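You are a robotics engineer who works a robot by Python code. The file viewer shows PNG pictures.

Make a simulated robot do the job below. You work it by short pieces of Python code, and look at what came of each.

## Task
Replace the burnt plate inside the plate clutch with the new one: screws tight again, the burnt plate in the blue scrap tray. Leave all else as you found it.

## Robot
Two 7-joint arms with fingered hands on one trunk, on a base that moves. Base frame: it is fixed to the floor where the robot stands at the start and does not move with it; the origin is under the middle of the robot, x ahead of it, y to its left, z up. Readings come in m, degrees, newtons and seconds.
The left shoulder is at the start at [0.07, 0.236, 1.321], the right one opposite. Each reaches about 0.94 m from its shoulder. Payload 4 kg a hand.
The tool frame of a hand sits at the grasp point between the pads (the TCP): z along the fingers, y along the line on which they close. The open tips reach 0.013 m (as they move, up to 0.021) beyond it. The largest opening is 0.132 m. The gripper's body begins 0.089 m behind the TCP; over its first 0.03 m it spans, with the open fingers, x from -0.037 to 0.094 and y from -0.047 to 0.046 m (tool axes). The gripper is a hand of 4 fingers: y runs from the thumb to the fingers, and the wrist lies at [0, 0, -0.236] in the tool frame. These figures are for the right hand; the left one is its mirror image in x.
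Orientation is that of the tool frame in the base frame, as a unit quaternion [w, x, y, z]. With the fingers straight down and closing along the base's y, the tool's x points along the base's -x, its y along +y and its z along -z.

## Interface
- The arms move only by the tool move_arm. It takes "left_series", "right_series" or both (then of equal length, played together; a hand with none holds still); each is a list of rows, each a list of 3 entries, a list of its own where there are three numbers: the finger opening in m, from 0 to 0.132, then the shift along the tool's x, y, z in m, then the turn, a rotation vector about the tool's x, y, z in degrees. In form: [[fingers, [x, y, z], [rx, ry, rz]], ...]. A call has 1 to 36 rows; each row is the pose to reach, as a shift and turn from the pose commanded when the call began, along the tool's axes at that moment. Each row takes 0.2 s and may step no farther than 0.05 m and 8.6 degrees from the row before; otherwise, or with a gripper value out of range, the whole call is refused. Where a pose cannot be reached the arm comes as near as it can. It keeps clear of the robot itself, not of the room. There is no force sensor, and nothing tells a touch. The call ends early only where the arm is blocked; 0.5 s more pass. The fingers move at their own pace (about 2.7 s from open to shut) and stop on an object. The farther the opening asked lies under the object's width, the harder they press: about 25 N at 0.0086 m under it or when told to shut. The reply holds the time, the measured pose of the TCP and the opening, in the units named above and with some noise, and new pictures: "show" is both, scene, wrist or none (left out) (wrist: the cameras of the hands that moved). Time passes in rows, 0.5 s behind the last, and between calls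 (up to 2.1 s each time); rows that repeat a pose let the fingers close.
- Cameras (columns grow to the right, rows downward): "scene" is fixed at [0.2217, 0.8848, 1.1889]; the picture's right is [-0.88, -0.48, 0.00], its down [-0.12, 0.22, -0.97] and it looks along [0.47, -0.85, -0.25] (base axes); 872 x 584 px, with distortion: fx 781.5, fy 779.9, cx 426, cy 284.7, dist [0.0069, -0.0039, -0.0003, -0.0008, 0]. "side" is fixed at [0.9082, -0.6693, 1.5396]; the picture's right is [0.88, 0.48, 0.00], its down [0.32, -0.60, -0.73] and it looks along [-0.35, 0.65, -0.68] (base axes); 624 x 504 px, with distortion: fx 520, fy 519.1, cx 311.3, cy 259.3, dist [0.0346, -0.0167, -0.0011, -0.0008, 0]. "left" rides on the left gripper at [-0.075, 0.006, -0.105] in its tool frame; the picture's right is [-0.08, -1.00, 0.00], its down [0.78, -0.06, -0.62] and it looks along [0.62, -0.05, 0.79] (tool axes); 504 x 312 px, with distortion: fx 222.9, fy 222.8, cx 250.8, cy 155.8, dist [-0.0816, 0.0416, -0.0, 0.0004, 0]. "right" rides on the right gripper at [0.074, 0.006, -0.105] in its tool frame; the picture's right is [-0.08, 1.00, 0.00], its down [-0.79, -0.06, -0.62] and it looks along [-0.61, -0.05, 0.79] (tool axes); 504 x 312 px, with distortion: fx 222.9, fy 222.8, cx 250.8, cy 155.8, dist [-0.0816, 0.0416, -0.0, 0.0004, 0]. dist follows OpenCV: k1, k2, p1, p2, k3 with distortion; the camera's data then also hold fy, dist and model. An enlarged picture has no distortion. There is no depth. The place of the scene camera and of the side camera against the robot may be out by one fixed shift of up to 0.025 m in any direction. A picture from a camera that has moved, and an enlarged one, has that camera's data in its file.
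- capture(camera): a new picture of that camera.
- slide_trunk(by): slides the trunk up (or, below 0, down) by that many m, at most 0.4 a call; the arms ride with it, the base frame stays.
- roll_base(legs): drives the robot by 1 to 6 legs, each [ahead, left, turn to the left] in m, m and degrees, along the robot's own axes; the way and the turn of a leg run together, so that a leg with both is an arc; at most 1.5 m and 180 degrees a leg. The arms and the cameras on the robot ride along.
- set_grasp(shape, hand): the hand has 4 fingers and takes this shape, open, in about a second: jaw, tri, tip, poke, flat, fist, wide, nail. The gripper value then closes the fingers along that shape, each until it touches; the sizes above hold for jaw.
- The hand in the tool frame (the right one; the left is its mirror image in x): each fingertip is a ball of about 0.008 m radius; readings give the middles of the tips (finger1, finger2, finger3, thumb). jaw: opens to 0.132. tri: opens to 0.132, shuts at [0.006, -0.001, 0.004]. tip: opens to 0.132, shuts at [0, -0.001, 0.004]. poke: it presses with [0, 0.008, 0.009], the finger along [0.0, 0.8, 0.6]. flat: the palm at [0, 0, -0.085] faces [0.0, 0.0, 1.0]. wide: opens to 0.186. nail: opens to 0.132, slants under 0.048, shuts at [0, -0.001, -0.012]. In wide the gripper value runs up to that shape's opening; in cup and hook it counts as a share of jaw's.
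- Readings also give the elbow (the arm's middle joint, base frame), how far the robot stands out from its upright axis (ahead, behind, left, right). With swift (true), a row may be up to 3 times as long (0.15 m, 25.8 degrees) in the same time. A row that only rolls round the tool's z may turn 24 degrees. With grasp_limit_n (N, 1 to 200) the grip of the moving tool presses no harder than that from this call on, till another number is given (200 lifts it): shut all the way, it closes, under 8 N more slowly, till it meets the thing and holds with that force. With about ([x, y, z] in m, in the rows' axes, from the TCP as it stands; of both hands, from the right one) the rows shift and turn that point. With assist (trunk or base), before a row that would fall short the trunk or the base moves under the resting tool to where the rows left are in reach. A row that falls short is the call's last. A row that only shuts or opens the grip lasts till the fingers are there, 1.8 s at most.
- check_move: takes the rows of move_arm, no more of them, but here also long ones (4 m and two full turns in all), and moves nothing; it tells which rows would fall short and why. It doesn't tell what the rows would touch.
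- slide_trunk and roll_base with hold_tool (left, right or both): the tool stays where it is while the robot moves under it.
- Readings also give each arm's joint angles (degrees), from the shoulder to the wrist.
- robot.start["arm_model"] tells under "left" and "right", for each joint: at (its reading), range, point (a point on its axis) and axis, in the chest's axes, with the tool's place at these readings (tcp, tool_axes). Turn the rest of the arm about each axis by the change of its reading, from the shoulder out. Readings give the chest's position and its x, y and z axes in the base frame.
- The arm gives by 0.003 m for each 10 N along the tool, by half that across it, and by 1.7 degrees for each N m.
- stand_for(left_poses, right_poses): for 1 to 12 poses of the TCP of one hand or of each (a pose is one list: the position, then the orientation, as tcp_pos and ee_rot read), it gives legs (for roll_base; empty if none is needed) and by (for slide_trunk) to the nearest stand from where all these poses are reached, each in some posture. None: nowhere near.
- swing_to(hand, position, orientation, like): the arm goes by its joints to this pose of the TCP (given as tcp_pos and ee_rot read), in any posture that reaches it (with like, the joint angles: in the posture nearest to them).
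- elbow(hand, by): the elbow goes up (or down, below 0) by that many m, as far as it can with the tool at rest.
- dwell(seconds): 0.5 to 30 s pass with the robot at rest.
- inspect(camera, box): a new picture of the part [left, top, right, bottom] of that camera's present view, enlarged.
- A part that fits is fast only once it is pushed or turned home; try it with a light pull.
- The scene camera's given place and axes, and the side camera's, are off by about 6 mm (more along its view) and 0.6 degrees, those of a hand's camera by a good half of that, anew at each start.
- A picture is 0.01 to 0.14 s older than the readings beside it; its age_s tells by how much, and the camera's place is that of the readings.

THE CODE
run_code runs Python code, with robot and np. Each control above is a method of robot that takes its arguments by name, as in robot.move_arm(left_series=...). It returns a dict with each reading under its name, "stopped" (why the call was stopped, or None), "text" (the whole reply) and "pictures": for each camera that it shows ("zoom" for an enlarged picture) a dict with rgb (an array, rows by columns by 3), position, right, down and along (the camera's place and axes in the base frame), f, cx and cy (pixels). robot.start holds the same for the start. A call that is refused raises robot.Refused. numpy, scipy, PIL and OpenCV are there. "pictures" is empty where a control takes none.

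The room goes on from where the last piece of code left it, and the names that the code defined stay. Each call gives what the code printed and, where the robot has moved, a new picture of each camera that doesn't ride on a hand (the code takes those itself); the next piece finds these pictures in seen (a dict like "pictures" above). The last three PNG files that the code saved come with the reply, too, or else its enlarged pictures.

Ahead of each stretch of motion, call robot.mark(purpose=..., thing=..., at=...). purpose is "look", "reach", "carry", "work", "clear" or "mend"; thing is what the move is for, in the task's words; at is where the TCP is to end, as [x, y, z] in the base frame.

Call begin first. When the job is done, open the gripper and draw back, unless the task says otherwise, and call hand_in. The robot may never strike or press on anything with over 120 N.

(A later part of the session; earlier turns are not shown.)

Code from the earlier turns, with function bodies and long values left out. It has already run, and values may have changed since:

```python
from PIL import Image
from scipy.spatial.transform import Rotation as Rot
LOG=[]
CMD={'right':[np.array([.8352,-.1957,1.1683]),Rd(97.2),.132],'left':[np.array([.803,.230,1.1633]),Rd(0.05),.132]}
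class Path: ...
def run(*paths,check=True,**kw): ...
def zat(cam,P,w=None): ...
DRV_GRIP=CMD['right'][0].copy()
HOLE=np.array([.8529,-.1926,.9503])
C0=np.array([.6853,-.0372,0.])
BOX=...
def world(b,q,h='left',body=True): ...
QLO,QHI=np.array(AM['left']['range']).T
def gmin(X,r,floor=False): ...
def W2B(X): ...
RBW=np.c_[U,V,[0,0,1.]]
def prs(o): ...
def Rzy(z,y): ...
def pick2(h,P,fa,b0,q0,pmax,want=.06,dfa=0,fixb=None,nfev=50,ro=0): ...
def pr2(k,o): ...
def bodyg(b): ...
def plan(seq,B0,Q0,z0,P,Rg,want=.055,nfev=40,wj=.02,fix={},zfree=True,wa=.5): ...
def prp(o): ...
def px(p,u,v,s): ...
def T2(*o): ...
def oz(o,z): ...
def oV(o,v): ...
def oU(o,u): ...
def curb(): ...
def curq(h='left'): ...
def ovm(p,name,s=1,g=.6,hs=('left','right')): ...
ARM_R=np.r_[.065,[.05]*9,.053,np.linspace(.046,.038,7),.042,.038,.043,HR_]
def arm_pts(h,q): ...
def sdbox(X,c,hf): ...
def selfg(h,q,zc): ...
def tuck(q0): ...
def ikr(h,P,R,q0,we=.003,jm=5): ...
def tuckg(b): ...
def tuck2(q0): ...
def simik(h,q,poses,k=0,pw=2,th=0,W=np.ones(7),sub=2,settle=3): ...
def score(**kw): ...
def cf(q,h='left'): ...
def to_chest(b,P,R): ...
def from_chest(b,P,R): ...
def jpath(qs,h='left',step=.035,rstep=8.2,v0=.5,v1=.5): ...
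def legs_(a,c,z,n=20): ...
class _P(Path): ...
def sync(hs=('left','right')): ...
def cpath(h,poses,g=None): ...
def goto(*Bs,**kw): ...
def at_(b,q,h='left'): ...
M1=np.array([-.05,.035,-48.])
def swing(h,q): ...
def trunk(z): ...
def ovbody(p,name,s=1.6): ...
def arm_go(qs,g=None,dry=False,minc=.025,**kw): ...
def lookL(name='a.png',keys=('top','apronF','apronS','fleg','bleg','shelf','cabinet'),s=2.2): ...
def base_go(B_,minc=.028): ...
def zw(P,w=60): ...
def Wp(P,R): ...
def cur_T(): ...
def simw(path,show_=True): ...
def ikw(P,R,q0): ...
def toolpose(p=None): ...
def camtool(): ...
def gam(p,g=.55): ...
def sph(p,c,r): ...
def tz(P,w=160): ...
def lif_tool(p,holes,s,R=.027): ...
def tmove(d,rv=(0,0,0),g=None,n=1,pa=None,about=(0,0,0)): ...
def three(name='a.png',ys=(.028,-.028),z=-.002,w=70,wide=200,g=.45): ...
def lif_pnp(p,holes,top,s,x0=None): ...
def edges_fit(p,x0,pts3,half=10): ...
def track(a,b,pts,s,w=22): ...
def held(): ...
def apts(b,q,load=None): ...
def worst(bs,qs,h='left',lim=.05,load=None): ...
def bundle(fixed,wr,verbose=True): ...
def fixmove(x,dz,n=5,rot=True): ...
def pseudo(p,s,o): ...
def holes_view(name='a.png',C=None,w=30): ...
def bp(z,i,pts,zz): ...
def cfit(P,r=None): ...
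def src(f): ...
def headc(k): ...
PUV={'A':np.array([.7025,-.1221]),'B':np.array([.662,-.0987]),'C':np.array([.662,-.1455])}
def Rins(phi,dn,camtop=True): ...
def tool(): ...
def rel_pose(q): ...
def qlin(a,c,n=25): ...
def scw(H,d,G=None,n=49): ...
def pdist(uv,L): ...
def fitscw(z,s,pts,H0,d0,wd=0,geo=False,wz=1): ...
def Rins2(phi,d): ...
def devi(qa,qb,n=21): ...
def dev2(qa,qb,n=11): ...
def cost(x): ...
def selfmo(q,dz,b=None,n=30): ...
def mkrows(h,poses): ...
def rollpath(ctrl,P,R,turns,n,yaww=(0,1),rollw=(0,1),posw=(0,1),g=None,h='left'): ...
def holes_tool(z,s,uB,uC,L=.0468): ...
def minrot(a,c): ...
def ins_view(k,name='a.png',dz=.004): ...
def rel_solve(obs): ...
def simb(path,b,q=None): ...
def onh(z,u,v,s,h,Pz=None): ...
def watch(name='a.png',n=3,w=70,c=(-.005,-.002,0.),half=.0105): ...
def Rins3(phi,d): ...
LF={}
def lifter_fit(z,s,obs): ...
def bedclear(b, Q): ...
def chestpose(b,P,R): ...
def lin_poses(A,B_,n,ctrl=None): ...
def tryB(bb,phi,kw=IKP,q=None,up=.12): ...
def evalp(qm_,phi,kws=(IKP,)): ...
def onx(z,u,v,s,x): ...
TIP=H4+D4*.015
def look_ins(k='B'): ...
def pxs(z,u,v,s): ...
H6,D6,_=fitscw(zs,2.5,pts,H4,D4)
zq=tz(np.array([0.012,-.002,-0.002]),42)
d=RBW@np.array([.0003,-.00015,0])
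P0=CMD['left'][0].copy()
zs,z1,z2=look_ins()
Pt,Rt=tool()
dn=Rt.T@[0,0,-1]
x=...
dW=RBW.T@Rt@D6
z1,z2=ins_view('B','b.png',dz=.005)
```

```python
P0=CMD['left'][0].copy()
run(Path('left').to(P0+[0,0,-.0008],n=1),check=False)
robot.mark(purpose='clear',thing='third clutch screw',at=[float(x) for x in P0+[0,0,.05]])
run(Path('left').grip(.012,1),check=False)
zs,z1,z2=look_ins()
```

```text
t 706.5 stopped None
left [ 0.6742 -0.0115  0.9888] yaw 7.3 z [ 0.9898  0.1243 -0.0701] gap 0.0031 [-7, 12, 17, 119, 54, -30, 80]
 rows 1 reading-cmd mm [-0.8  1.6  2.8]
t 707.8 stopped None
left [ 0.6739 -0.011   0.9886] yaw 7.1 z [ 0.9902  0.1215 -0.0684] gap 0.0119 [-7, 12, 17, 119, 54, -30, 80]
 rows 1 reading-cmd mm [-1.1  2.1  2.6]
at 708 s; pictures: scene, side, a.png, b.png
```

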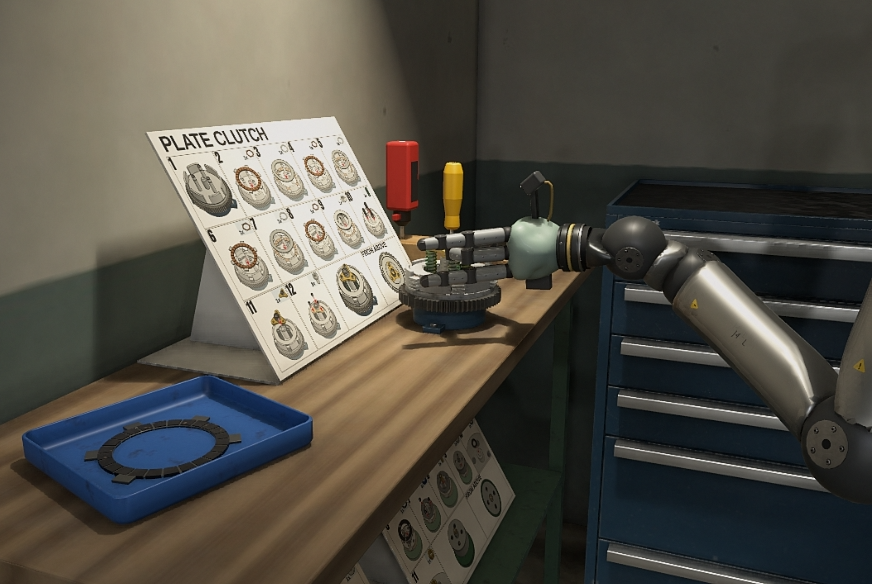

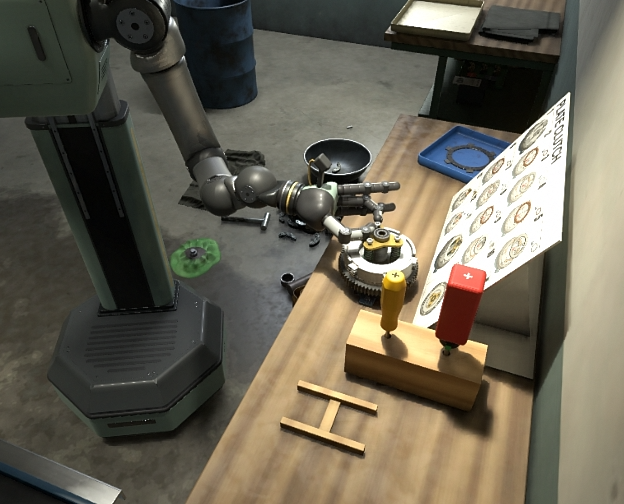

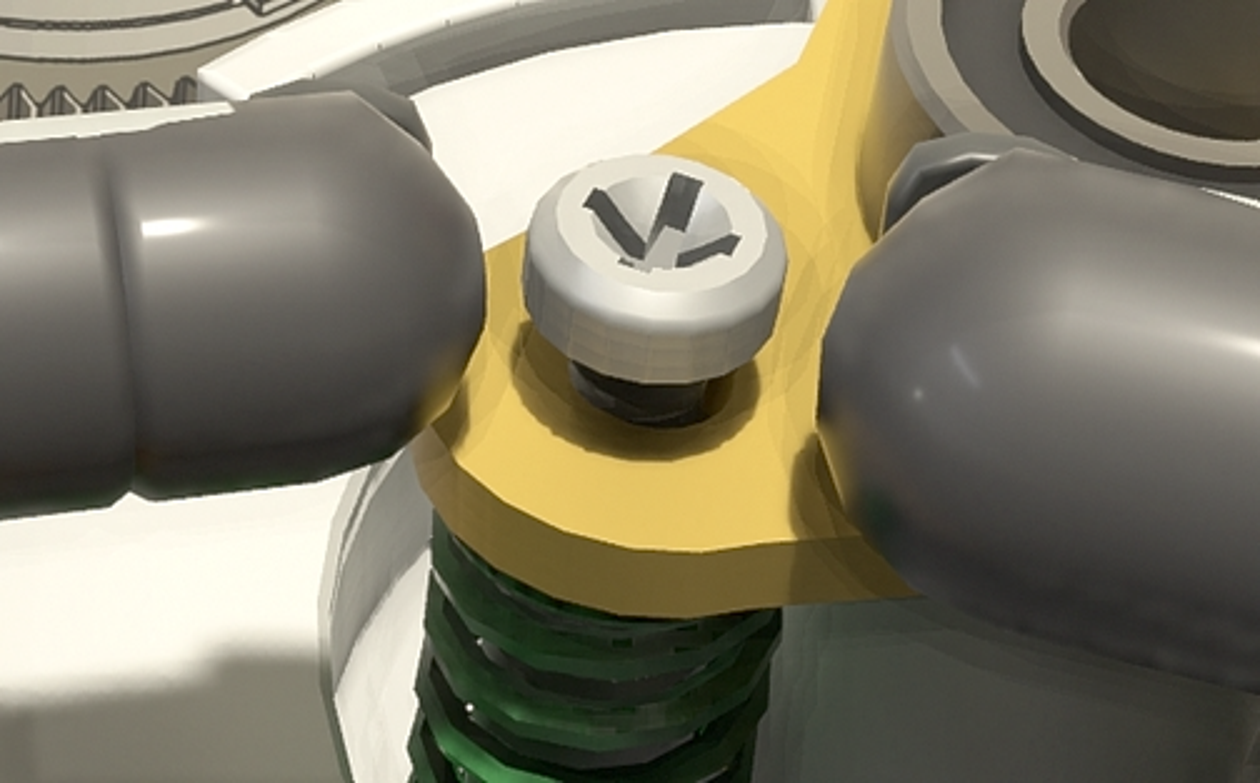

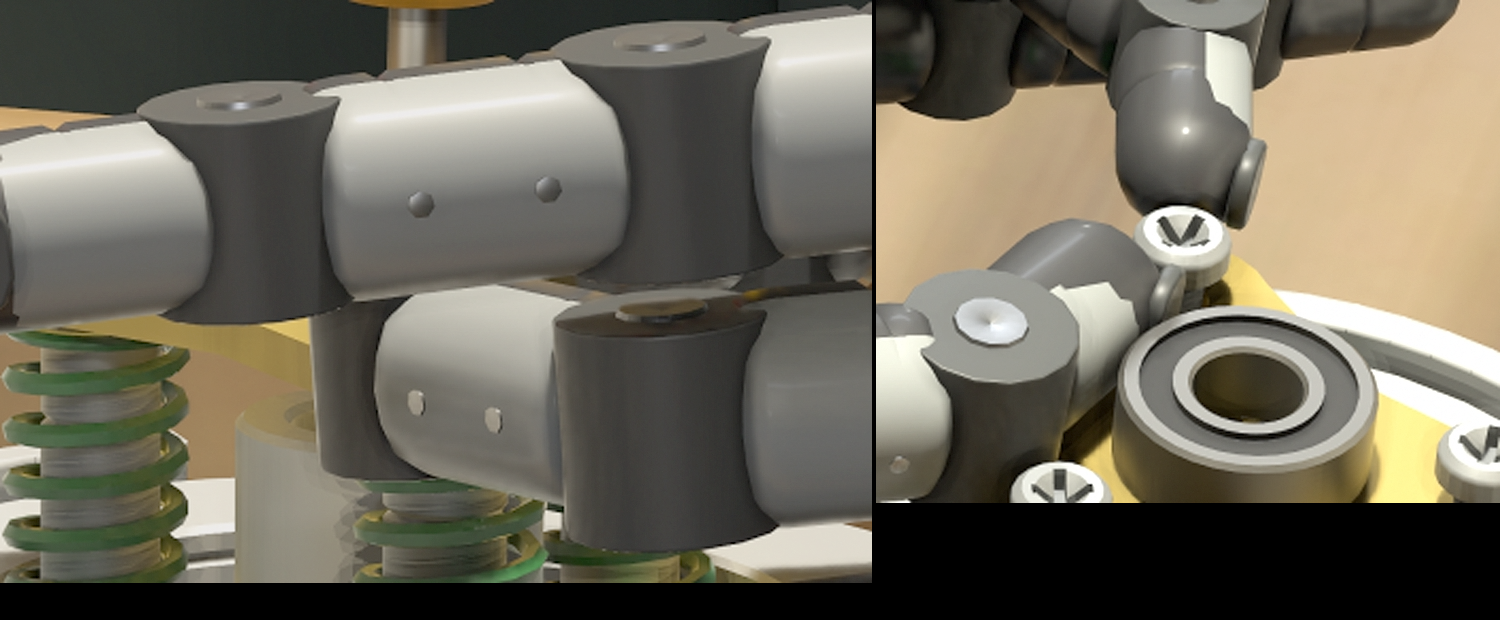

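```python
LOAD=0
print(type(LOG),len(LOG));print(LOG[0] if len(LOG) else None)
for v in ['RW','DRV_GRIP','BIAS','HOLE','YD','POST','PT3','PL','K','M1','qA']:
    print(v,globals().get(v))
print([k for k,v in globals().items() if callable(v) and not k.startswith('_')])
```

```text
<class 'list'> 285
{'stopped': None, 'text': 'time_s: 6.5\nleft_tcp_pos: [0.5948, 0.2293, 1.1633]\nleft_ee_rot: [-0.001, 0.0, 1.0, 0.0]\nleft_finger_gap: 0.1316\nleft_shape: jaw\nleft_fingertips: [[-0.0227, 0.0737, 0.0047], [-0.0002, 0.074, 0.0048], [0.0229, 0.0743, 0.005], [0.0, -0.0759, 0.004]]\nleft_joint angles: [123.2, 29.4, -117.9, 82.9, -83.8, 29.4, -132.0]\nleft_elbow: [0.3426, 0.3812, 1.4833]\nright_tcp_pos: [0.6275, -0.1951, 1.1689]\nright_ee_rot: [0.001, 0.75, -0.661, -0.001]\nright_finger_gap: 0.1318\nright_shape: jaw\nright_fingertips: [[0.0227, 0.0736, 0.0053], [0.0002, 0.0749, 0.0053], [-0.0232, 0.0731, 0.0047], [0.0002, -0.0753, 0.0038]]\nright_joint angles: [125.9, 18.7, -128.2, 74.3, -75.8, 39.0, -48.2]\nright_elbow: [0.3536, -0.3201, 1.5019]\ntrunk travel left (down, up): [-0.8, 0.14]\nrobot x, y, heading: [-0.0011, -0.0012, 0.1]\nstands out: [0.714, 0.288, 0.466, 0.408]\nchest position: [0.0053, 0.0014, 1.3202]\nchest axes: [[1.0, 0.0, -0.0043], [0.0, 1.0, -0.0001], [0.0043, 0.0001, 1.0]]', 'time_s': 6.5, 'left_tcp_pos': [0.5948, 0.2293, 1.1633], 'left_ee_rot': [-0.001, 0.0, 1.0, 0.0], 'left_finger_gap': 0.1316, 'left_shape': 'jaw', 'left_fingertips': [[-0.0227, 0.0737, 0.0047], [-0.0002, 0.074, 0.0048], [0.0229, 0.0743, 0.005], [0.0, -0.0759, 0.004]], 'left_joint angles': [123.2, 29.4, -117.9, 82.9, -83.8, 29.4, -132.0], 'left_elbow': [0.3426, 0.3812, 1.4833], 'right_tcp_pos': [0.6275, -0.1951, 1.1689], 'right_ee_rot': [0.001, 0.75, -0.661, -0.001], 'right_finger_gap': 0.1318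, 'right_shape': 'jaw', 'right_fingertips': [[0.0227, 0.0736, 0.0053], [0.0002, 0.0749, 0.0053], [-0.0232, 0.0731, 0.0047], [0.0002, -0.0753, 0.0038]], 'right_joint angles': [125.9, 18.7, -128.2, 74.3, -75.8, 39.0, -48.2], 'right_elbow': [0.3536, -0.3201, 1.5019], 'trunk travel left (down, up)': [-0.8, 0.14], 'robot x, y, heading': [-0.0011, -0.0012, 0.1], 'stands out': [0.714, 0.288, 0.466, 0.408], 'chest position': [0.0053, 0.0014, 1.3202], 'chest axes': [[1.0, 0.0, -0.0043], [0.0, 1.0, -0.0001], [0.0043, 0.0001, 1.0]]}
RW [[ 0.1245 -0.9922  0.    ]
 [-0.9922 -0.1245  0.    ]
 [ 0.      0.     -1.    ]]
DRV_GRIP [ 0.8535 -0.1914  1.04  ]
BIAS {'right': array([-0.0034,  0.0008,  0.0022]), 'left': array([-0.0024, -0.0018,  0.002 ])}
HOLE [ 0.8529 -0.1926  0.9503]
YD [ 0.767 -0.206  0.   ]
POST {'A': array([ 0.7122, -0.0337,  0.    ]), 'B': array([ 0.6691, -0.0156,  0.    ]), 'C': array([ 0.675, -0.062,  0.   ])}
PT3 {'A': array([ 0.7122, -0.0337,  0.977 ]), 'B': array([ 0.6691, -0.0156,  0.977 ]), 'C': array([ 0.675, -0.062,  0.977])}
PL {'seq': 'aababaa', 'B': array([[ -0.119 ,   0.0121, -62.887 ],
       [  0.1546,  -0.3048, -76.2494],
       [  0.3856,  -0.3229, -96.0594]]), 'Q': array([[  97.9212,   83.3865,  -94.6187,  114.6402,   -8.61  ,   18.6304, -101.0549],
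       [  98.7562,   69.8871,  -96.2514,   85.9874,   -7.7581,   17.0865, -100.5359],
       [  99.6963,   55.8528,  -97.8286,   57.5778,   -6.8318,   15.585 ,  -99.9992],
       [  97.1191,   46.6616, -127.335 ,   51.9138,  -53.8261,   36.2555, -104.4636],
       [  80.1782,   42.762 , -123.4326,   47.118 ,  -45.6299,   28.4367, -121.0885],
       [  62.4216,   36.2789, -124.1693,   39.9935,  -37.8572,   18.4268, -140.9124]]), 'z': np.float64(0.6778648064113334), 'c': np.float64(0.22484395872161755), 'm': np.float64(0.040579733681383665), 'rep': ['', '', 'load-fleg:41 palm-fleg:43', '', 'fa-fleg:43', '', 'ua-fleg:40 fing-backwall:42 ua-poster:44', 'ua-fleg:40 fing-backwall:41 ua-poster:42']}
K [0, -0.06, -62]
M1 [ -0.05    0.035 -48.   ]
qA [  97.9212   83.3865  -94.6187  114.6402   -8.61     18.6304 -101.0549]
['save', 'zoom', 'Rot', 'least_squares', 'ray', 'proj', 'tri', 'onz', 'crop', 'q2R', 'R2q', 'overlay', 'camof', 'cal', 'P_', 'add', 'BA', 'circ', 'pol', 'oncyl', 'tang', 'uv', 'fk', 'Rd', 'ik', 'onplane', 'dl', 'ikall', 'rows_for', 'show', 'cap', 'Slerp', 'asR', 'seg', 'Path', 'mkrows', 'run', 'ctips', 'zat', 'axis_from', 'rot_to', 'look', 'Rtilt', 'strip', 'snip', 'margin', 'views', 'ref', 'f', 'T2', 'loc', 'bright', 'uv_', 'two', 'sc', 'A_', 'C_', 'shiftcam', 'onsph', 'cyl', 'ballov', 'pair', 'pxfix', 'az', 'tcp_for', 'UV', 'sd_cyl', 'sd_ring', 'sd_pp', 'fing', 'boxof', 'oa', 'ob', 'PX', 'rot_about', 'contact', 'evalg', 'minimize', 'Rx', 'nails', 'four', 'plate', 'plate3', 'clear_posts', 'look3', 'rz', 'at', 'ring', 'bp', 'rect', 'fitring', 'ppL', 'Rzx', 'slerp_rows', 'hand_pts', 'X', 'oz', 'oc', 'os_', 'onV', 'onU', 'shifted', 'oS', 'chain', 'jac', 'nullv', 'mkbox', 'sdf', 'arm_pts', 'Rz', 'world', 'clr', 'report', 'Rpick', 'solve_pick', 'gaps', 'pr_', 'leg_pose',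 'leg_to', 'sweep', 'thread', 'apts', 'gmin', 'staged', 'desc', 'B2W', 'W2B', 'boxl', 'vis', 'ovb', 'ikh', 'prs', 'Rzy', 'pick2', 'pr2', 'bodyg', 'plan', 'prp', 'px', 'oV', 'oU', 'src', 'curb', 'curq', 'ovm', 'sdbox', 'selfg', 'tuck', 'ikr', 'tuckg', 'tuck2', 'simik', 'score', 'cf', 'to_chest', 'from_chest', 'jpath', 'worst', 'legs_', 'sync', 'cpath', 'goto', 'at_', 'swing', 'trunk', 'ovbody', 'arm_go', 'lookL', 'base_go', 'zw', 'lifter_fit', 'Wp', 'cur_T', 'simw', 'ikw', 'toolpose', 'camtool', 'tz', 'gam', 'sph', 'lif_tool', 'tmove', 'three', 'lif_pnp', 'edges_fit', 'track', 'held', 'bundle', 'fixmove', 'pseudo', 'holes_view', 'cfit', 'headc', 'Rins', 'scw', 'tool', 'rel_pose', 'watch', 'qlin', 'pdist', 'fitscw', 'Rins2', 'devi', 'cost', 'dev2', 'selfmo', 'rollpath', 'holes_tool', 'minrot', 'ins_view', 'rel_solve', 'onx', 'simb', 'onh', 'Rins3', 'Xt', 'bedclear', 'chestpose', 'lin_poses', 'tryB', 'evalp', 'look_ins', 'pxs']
at 708 s; pictures: none, as the robot has not moved
```

```python
for i,r in enumerate(LOG):
    if r['time_s']<85 or (i>0 and np.abs(np.array(r['right_joint angles'])-LOG[i-1]['right_joint angles']).max()>12):
        print(i,r['time_s'],r['robot x, y, heading'],round(r['chest position'][2],3),r['right_tcp_pos'],r['right_finger_gap'],r['right_shape'],np.round(r['right_joint angles']).astype(int).tolist(),'L',np.round(r['left_tcp_pos'],2).tolist())
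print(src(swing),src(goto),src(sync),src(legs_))
```

```text
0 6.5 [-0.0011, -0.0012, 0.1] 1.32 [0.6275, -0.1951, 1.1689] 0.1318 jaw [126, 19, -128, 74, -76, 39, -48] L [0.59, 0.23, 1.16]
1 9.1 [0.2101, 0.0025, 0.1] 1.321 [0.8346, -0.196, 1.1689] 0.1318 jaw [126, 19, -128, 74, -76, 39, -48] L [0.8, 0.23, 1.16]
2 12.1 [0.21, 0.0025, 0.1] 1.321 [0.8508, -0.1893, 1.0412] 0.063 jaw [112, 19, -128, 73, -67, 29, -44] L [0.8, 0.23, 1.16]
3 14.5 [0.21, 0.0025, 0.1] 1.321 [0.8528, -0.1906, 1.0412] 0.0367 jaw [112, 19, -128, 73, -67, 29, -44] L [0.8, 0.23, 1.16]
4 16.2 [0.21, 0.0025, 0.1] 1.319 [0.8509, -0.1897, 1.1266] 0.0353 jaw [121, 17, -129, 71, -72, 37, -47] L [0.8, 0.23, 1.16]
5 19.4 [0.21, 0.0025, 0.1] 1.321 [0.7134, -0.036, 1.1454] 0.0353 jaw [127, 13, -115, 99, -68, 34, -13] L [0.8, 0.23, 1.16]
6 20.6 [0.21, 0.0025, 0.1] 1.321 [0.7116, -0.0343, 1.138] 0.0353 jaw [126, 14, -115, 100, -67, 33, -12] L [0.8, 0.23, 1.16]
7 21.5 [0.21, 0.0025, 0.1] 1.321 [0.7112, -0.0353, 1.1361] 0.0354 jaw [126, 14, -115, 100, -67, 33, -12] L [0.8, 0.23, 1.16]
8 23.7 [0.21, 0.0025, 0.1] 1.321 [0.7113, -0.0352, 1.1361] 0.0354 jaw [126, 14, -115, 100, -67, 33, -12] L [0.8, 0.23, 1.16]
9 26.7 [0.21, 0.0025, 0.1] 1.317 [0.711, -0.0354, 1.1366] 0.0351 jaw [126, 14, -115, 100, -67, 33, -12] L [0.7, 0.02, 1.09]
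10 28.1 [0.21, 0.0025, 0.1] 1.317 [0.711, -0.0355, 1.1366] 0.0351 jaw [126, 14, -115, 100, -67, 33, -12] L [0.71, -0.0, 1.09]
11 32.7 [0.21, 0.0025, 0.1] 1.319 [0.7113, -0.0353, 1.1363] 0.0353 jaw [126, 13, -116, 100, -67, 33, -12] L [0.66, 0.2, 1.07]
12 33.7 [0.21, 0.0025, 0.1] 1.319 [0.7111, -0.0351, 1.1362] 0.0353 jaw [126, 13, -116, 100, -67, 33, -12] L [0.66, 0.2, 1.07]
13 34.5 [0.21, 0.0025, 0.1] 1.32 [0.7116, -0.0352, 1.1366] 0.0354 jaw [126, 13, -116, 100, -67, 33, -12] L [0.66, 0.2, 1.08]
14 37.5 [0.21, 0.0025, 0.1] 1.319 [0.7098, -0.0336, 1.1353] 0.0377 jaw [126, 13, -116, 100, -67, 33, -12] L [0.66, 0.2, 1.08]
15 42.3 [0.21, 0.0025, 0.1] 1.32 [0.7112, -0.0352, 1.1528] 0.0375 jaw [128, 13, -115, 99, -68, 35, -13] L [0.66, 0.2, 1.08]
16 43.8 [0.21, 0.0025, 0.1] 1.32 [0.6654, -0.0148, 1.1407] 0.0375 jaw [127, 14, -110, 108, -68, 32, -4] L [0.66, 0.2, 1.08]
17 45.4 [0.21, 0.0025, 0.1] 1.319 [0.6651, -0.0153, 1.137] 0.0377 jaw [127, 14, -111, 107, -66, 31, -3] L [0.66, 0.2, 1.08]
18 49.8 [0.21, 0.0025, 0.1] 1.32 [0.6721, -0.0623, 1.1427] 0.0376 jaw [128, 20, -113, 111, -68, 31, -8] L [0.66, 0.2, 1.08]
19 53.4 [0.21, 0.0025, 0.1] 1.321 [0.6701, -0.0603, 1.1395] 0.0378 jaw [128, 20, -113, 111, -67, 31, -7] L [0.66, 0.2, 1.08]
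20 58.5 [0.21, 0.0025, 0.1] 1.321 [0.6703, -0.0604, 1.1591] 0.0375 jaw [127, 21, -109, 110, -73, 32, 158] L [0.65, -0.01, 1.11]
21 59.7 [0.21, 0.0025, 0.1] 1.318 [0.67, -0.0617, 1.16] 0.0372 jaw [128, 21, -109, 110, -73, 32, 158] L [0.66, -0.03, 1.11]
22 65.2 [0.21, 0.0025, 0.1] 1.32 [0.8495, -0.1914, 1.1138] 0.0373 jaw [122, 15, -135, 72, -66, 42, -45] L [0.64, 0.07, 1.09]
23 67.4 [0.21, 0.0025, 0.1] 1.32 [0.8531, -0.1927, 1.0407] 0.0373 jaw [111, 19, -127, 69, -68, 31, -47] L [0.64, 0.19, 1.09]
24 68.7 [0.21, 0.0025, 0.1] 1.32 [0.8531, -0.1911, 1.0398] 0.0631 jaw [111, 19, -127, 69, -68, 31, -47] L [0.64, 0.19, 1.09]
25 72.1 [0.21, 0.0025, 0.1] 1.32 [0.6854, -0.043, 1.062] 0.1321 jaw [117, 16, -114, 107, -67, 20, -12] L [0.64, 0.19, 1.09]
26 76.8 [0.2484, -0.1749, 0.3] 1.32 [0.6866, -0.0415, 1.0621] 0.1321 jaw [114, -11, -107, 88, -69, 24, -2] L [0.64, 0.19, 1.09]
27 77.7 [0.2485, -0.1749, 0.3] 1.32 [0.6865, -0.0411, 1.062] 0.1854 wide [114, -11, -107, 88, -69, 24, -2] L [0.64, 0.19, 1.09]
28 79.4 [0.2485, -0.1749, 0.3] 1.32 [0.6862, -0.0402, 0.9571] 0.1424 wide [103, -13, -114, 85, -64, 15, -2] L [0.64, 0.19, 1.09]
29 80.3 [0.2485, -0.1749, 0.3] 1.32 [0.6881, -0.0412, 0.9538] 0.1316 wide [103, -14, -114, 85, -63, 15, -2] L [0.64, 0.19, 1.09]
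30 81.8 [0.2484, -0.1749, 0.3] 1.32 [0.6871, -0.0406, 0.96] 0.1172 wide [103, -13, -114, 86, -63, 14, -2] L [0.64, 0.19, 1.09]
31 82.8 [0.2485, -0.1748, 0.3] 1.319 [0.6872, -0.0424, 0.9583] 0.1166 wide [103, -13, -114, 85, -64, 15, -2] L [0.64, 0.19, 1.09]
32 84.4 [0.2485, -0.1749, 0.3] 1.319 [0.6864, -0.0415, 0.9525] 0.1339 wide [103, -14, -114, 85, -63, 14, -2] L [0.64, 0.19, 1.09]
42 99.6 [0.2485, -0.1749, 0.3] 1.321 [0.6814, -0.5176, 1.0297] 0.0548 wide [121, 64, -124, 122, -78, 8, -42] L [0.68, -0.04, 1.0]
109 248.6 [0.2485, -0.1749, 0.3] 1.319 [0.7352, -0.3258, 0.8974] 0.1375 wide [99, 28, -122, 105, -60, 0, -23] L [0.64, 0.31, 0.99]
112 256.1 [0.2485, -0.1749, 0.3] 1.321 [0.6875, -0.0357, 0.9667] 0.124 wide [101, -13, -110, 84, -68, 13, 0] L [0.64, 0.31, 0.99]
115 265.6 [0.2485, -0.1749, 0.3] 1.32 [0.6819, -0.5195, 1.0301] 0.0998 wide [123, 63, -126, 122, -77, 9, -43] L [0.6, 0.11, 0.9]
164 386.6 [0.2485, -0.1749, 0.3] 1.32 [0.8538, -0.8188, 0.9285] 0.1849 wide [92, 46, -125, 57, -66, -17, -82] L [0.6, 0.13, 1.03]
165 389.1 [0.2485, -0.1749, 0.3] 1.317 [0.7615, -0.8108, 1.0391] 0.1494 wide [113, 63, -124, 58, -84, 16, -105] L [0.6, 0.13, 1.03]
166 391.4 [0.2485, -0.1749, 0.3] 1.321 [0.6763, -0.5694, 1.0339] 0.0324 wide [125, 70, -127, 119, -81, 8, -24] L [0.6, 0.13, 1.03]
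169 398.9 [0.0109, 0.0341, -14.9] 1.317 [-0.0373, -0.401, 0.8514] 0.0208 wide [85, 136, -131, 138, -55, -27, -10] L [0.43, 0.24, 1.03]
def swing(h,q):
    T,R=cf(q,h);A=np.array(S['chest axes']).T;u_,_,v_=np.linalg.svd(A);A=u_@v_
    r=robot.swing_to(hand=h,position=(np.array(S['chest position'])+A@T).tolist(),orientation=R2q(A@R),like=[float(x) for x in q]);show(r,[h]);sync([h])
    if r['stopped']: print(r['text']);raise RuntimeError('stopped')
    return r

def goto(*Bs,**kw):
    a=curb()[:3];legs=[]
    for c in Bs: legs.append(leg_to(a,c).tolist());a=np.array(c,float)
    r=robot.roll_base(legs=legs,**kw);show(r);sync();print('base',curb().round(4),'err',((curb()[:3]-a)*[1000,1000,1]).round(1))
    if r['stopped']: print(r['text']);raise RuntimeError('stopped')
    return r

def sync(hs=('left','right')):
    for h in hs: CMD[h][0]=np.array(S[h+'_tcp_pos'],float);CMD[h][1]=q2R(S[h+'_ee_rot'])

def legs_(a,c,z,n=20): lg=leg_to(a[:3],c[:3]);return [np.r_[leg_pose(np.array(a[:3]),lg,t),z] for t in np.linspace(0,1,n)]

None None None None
at 708 s; pictures: none, as the robot has not moved
```

```python
FB=np.r_[W2B(np.array([0.21,0.0025,0]))[:2] if W2B(np.array([0.21,0.0025,0])).ndim==1 else W2B(np.array([0.21,0.0025,0]))[0][:2],-7.15];print(FB)
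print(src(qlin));print({k:BOX[k] for k in ['cabinet','handles','table','vice','top','tleg']})
qr=curq('right')
for qe in [[126,19,-128,74,-76,39,-48],[130,25,-122,95,-76,35,-30],[130,40,-125,110,-78,28,-25],[125,70,-127,119,-81,8,-24]]:
    Q=[qr+(np.array(qe)-qr)*t for t in np.linspace(0,1,40)]
    for bb in [np.r_[FB,1.32],np.array([.02,.04,-22,1.32])]:
        print(qe,bb.round(2),worst([bb]*40,Q,'right',lim=.12,load=0))
    print('   ',[world(np.r_[FB,1.32],q,'right',body=False)[2].round(2).tolist() for q in Q[::5]+[Q[-1]]])
```

```text
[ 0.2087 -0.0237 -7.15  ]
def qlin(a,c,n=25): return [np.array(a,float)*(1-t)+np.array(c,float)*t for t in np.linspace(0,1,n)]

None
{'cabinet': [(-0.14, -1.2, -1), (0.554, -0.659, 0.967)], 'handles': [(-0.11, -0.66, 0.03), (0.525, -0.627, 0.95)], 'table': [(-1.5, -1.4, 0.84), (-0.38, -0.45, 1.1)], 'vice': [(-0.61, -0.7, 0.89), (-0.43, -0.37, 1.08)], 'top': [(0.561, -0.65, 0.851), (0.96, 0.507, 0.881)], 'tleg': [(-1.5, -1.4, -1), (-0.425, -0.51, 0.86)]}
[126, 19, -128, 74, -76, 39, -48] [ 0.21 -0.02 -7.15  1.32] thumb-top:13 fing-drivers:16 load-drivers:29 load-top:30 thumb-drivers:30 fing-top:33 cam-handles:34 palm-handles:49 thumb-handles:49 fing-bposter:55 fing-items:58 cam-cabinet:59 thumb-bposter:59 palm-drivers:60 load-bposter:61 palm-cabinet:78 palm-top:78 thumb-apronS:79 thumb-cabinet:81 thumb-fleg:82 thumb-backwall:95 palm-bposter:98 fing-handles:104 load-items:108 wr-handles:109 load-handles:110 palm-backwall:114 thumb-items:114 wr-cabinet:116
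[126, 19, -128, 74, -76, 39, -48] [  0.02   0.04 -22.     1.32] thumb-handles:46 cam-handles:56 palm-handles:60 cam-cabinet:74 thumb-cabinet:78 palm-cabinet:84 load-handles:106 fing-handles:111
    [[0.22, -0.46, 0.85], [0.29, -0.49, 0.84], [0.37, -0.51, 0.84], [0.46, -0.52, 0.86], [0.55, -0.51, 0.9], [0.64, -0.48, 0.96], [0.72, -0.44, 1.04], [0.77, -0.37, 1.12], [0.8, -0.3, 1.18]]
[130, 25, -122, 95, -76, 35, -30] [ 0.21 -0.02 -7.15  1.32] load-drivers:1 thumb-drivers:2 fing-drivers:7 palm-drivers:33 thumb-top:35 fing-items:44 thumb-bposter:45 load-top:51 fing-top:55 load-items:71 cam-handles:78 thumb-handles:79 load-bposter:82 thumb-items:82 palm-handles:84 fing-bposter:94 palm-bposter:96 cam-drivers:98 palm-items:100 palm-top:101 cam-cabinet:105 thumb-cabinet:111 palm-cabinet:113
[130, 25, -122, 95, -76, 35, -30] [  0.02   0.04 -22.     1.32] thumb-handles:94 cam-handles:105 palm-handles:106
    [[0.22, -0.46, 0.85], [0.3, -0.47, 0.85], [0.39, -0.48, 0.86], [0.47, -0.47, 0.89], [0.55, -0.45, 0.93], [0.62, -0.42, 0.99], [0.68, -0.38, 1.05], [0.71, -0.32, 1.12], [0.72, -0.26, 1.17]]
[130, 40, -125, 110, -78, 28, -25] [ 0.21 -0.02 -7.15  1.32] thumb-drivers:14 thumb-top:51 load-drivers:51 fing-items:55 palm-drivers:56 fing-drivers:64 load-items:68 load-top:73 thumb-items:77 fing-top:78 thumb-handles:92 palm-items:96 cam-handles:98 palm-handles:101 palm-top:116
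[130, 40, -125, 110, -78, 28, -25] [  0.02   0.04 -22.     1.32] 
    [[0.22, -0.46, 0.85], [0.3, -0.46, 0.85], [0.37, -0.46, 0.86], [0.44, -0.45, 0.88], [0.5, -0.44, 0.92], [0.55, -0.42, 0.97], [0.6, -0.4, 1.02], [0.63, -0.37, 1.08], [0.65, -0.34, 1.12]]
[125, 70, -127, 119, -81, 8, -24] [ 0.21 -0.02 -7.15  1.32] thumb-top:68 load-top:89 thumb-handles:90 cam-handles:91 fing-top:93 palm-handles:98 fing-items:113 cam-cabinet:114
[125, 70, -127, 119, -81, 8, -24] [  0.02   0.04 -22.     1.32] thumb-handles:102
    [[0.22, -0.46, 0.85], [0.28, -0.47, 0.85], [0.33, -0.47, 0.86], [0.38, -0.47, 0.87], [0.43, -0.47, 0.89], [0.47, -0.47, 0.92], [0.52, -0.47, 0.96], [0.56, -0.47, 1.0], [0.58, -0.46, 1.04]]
at 708 s; pictures: none, as the robot has not moved
```

```python
def W2B1(P): return np.asarray(W2B(np.array(P,float))).reshape(-1)
oS_=W2B1([0.2217,0.8848,1.1889])
TG=[np.r_[PUV[k],z] for k in 'ABC' for z in (0.97,1.08)]+[np.r_[W2B1(HOLE)[:2],z] for z in (0.94,1.1)]
def sight(bb,q):
    X,r,T,R=world(bb,q,body=False);m=9
    for t in TG:
        d=t-oS_;s=np.clip((X-oS_)@d/(d@d),0,1);m=min(m,(np.linalg.norm(X-oS_-np.outer(s,d),axis=1)-r).min())
    return m
FB4=np.r_[FB,1.32];route=[np.r_[x[:3],1.32] for x in legs_(curb(),M1,1.32,5)+legs_(np.array(M1),np.array([.02,.04,-22]),1.32,5)+legs_(np.array([.02,.04,-22]),FB,1.32,5)]
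qc=curq()
def parkcost(q,v=False):
    X,r,T,R=world(FB4,q,body=False);s=sight(FB4,q)
    c=min(gmin(*(lambda X,r:(X[None],r))(*apts(bb,q))).min() for bb in route[::2]+[route[-1]])
    w=(np.linalg.norm(X[:,:2]-np.array([.68,-.12]),axis=1)-r).min()
    m=np.minimum(q-QLO,QHI-q).min()
    T0,R0=cf(qc);T1,R1=cf(q);dist=np.linalg.norm(T1-T0)/.04;ang=np.degrees(np.linalg.norm(Rot.from_matrix(R0.T@R1).as_rotvec()))/8
    if v: print(q.round(),'sight %.3f clear %.3f work %.3f margin %.0f'%(s,c,w,m),'T',T.round(2),'el',X[10].round(2),'rows %.1f %.1f'%(dist,ang))
    return max(dist,ang)+.2*(dist+ang)+np.abs(q-qc).sum()*.005+300*(max(0,.02-s)+max(0,.07-c)+max(0,.22-w))+max(0,14-m)
from scipy.optimize import minimize
for q0 in [[-3,10,16,128,62,-38,60],[30,10,16,125,62,-30,60],[-30,10,16,60,54,-10,80],[-40,20,17,119,54,-30,80],[0,20,60,90,54,-30,80]]:
    o=minimize(parkcost,np.array(q0,float),method='Nelder-Mead',options=dict(maxfev=500,initial_simplex=np.array(q0,float)+np.r_[np.zeros((1,7)),np.eye(7)*15]));print('%.1f'%o.fun,end=' ');parkcost(o.x,True)
```

```text
11.7 [ -6.   7.  17. 126.  56. -32.  71.] sight -0.015 clear 0.079 work 0.370 margin 18 T [0.72 0.53 1.11] el [0.31 0.25 0.98] rows 0.9 0.2
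16.2 [ 13.   8.  13. 119.  65. -24.  77.] sight -0.020 clear 0.076 work 0.339 margin 19 T [0.77 0.54 1.2 ] el [0.42 0.25 0.99] rows 2.9 2.9
15.7 [-28.  10. -14.  71.  70.   3.  88.] sight 0.232 clear 0.070 work 0.429 margin 14 T [0.52 0.45 0.71] el [0.18 0.27 1.  ] rows 11.3 6.5
12.1 [-34.   3.  26. 127.  48.  -5.  92.] sight 0.000 clear 0.070 work 0.429 margin 17 T [0.57 0.59 1.09] el [0.14 0.25 1.02] rows 4.4 2.2
16.3 [ -6.  17.  53.  99.  54. -18.  73.] sight 0.020 clear 0.059 work 0.429 margin 30 T [0.47 0.82 1.11] el [0.31 0.33 1.  ] rows 9.5 5.6
at 708 s; pictures: none, as the robot has not moved
```

```python
TG=[np.r_[PUV[k],z] for k in 'ABC' for z in (0.975,1.01)]+[np.r_[W2B1(HOLE)[:2],z] for z in (0.95,1.0)]
for q0 in [[-3,10,16,128,62,-38,60],[10,5,16,130,62,-30,60],[-30,10,16,60,54,-10,80],[-40,20,17,119,54,-30,80],[-10,0,30,130,54,-20,70],[-30,10,0,100,54,-20,80]]:
    o=minimize(parkcost,np.array(q0,float),method='Nelder-Mead',options=dict(maxfev=450,initial_simplex=np.array(q0,float)+np.r_[np.zeros((1,7)),np.eye(7)*12]));print('%.1f'%o.fun,end=' ');parkcost(o.x,True)
print(ARM_R)
```

```text
6.6 [ 13.  -9.   5. 130.  70. -36.  67.] sight 0.020 clear 0.070 work 0.247 margin 14 T [0.79 0.39 1.14] el [0.41 0.14 0.99] rows 4.4 4.0
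5.2 [  7.  -9.   4. 130.  70.  -8.  53.] sight 0.020 clear 0.100 work 0.247 margin 14 T [0.71 0.45 1.17] el [0.37 0.14 0.98] rows 3.5 1.7
16.0 [-35.  11.   8.  82.  55. -19. 110.] sight 0.258 clear 0.070 work 0.429 margin 29 T [0.45 0.58 0.71] el [0.15 0.29 1.02] rows 12.1 4.4
3.8 [-27.  58.  19. 130.  57. -79. 108.] sight 0.020 clear 0.071 work 0.429 margin 14 T [0.74 0.56 1.17] el [0.29 0.51 1.15] rows 2.1 2.1
5.7 [  2.  -9.   1. 130.  68. -11.  79.] sight 0.020 clear 0.070 work 0.241 margin 14 T [0.72 0.42 1.14] el [0.35 0.14 0.98] rows 3.7 3.7
10.5 [-49.  -6.  13. 130.  56. -15.  76.] sight 0.038 clear 0.070 work 0.429 margin 14 T [0.47 0.52 0.94] el [0.07 0.2  1.07] rows 7.8 3.6
[0.065  0.05   0.05   0.05   0.05   0.05   0.05   0.05   0.05   0.05   0.053  0.046  0.0447 0.0433 0.042  0.0407 0.0393 0.038  0.042  0.038  0.043  0.036
 0.034  0.048  0.021  0.016  0.022  0.014  0.014  0.014  0.014  0.012  0.012  0.01   0.01   0.015  0.013  0.011  0.012 ]
at 708 s; pictures: none, as the robot has not moved
```

```python
Pc,Rc,_=CMD['left']
def retreat(x):
    P=Pc+RBW@np.array(x[:3])/100;R=Rot.from_rotvec(RBW@np.radians(x[3:6])).as_matrix()@Rc
    pa=Path('left').to(Pc+[0,0,.006],n=1).to(Pc+[0,0,.018],n=1)
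    pa.curve([Pc+[0,0,.07]],P,R,step=.04,v0=.6,v1=.4,rot=(.1,1));return pa
def rc(x,v=False):
    pa=retreat(x);Q=simw(pa,False);q=Q[-1];s=sight(FB4,q)
    c=min(gmin(*(lambda X,r:(X[None],r))(*apts(bb,q))).min() for bb in route[::3]+[route[-1]])
    m=np.minimum(Q-QLO,QHI-Q).min()
    if v: print(np.round(x,1),len(pa.p),q.round(),'sight %.3f clear %.3f margin %.0f'%(s,c,m),world(FB4,q,body=False)[2].round(2),worst([curb()]*99,Q[3:]))
    return np.linalg.norm(x[:3])/4+np.linalg.norm(x[3:])/8+400*(max(0,.025-s)+max(0,.07-c))+max(0,10-m)
for x0 in [[-3,-5,10,0,-20,0],[0,-10,12,0,-10,-10],[-10,-5,12,0,-30,10],[0,0,20,0,-20,0]]:
    o=minimize(rc,np.array(x0,float),method='Nelder-Mead',options=dict(maxfev=150,initial_simplex=np.array(x0,float)+np.r_[np.zeros((1,6)),np.diag([4,4,4,10,10,10])]));print('%.1f'%o.fun,end=' ');rc(o.x,True)
```

```text
4.0 [-11.1  -4.6   6.3   2.5   2.2   3.5] 7 [  5.  -6.   3. 134.  73. -19.  41.] sight 0.025 clear 0.110 margin 10 [0.71 0.44 1.15] fing-items:20 thumb-items:46
4.1 [-12.1  -4.5   4.9   3.9   1.2   2.7] 7 [  1.  -5.   1. 134.  72. -18.  44.] sight 0.025 clear 0.111 margin 10 [0.71 0.43 1.14] fing-items:17 thumb-items:42
4.5 [-14.7  -9.1   4.2   0.1   0.   -0.3] 8 [  1.  -7.  -6. 131.  72. -13.  49.] sight 0.025 clear 0.106 margin 12 [0.73 0.39 1.13] fing-items:12 thumb-items:40 load-items:48
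5.2 [  2.9   8.   10.1   0.9   4.6 -14.3] 6 [-23.  25.  56. 130. -14. -51. 134.] sight 0.025 clear 0.073 margin 13 [0.69 0.63 1.19] fing-items:37 palm-items:45
at 708 s; pictures: none, as the robot has not moved
```

```python
x=np.array([-11,-4.6,8,0,0,0.]);rc(x,True)
pa=retreat(x)
robot.mark(purpose='clear',thing='third clutch screw',at=[float(v) for v in pa.last[0]])
run(pa)
print(sight(FB4,curq()))
z1,z2=ins_view('B','b.png',dz=.0)
z=zat('side',C0+[0,0,0] if len(np.atleast_1d(C0))==3 and C0[2]>0 else np.r_[C0[:2],.98],70);Image.fromarray(gam(z,.9)['rgb']).resize((1248,1008),Image.BICUBIC).save('a.png')
```

```text
[-11.   -4.6   8.    0.    0.    0. ] 7 [  3.  -2.   2. 137.  72. -23.  44.] sight 0.028 clear 0.118 margin 7 [0.71 0.44 1.17] fing-items:23
t 709.7 stopped None
left [ 0.5699 -0.0716  1.067 ] yaw 7.1 z [ 0.9902  0.1216 -0.0683] gap 0.0122 [3, -5, 4, 137, 69, -23, 44]
 rows 7 reading-cmd mm [-1.7  0.9  1. ]
0.030403438512927733
at 710 s; pictures: scene, side, b.png, a.png
```

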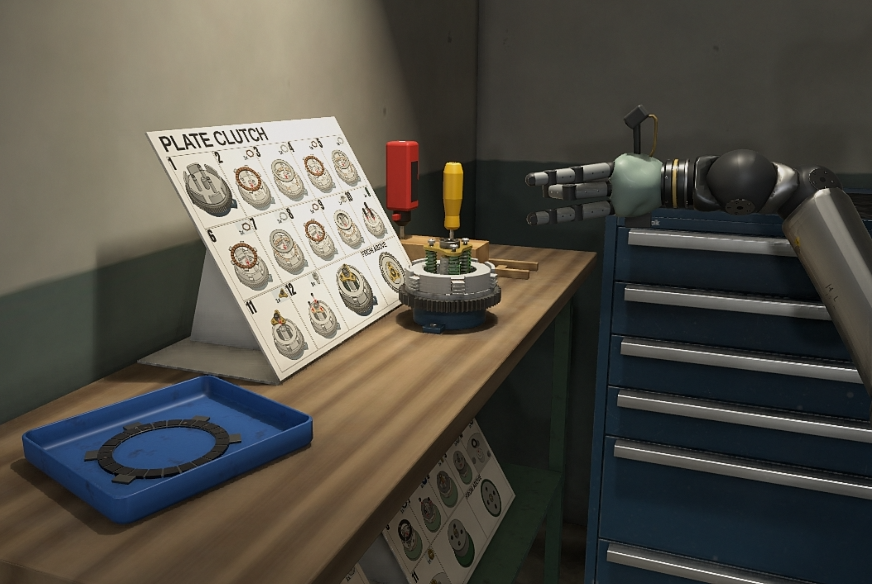

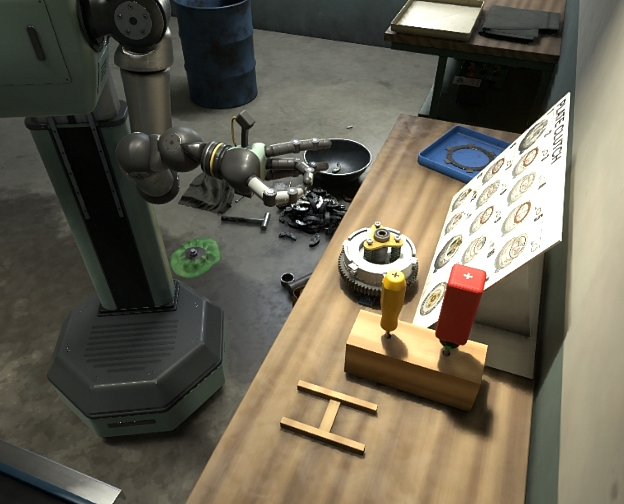

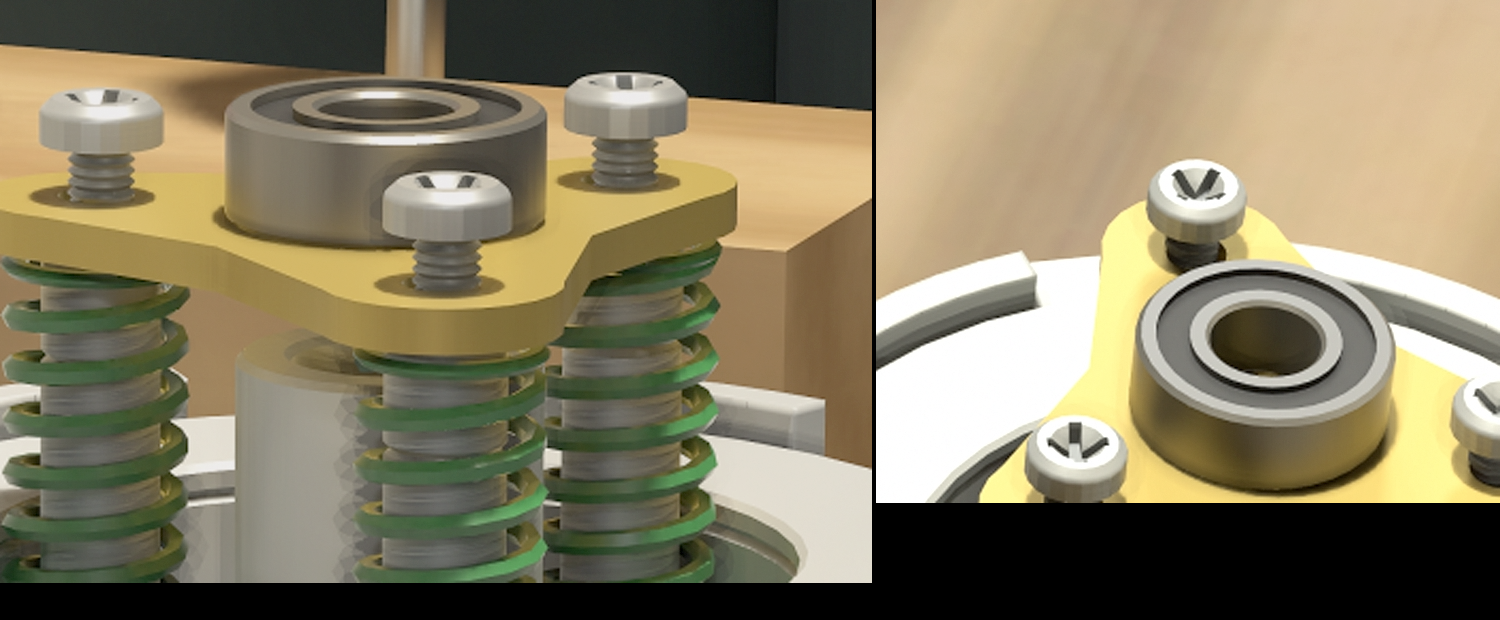

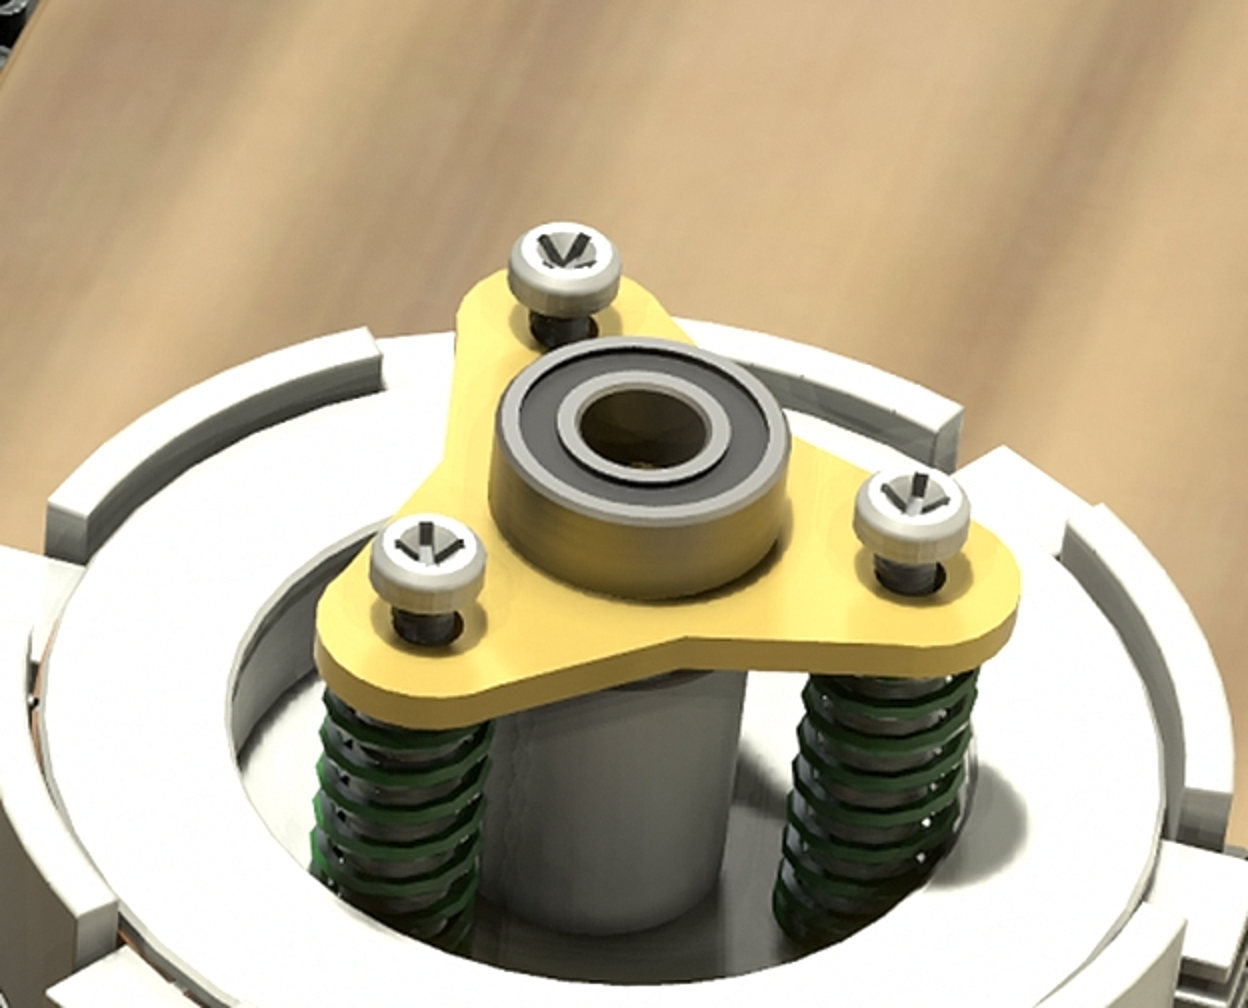

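```python
PM=np.array([.02,.04,-22.])
b=curb();bs=[np.r_[b[:3],zz] for zz in np.linspace(b[3],1.32,6)]+legs_(b,M1,1.32,15)+legs_(np.array(M1),PM,1.32,15)
print('L',worst(bs,[curq()]*99,lim=.1),'| R',worst(bs,[curq('right')]*99,'right',lim=.1,load=0),'| body %.3f'%min(bodyg(x).min() for x in bs))
qe=np.array([130,22,-125,88,-76,37,-36.])
print('swing',worst([np.r_[PM,1.32]]*40,qlin(curq('right'),qe,40),'right',lim=.12,load=0))
bs=legs_(PM,FB,1.32,15);print('L',worst(bs,[curq()]*99,lim=.12),'| R',worst(bs,[qe]*99,'right',lim=.12,load=0),'| body %.3f'%min(bodyg(x).min() for x in bs))
X_,r_,T_,R_=world(FB4,qe,'right',body=False);print(T_,R_.round(2))
z1=zat('scene',np.r_[HOLE[:2],1.02],150);z2=zat('side',np.r_[HOLE[:2],1.02],130)
im=Image.new('RGB',(1500,620));im.paste(Image.fromarray(gam(z1,.7)['rgb']),(0,0));im.paste(Image.fromarray(gam(z2,.8)['rgb']),(876,0));im.save('a.png')
```

```text
L fing-items:63 thumb-items:91 load-items:92 | R thumb-vice:34 palm-vice:44 wr-vice:46 w5-vice:46 w5-table:80 fa-vice:80 thumb-table:84 cam-vice:98 palm-table:98 fa-table:99 | body 0.100
swing thumb-handles:80 cam-handles:90 palm-handles:93 cam-cabinet:111 thumb-cabinet:112 palm-cabinet:118
L fa-items:119 | R thumb-bposter:46 load-bposter:66 fing-drivers:68 fing-bposter:76 load-drivers:76 thumb-drivers:78 palm-bposter:109 | body 0.100
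[ 0.7504 -0.2708  1.1802] [[-0.05 -1.   -0.01]
 [-1.    0.05 -0.03]
 [ 0.03  0.01 -1.  ]]
at 710 s; pictures: a.png
```

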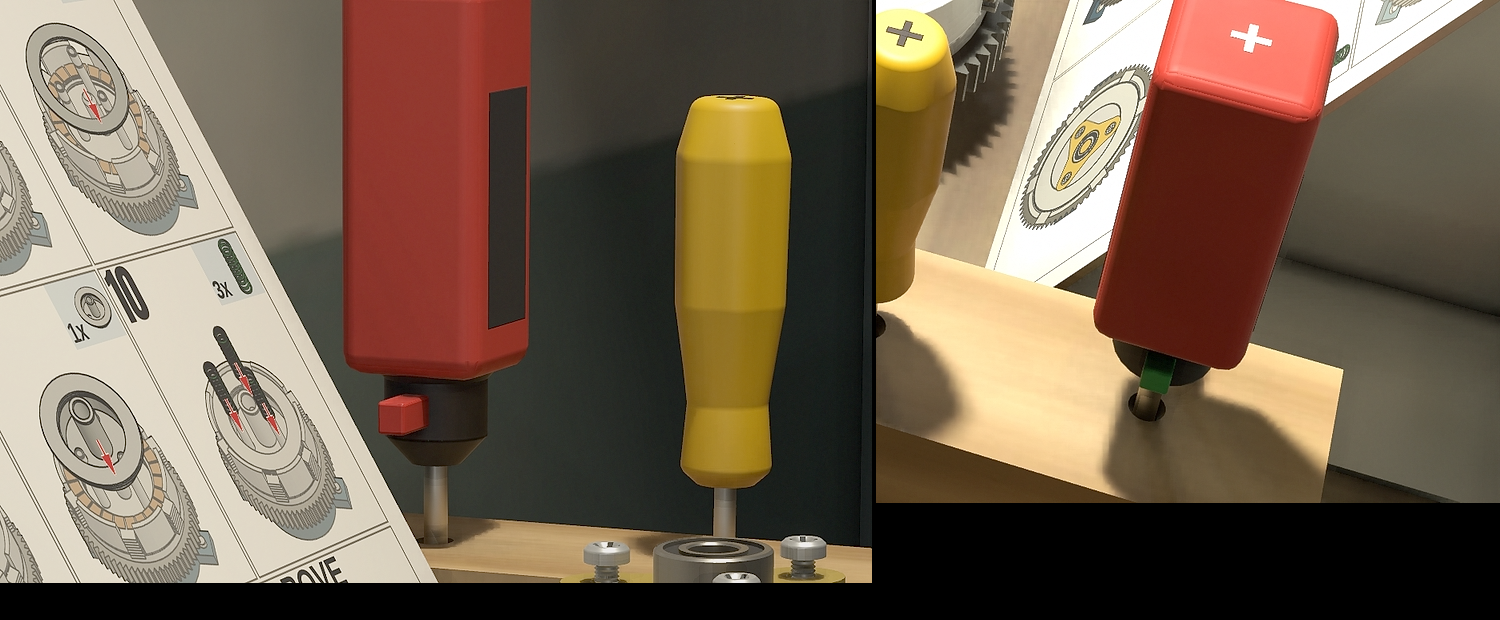

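```python
robot.mark(purpose='reach',thing='red power screwdriver',at=[float(v) for v in DRV_GRIP])
trunk(1.32)
goto(M1,PM)
b=curb();print('swing',worst([b]*40,qlin(curq('right'),qe,40),'right',lim=.12,load=0))
```

```text
t 711.5 stopped None
left [ 0.5704 -0.0719  1.1657] yaw 7.1 z [ 0.9901  0.1217 -0.0697] gap 0.0122 [3, -5, 4, 137, 68, -23, 44]
chest [-0.113, 0.0011, 1.3194]
t 714.5 stopped None
left [0.5808 0.4322 1.1662] yaw 47.6 z [ 0.6737  0.7358 -0.0695] gap 0.0122 [3, -5, 4, 137, 69, -23, 44]
right [-0.0309 -0.3982  0.8501] yaw -13.5 z [-0.0148  0.0279 -0.9995] gap 0.0208 [86, 136, -132, 137, -55, -28, -10]
base [  0.0206   0.0371 -22.05     1.3202] err [ 0.6 -2.9 -0.1]
swing thumb-handles:77 cam-handles:87 palm-handles:90 cam-cabinet:108 thumb-cabinet:109 palm-cabinet:115
at 715 s; pictures: scene, side
```

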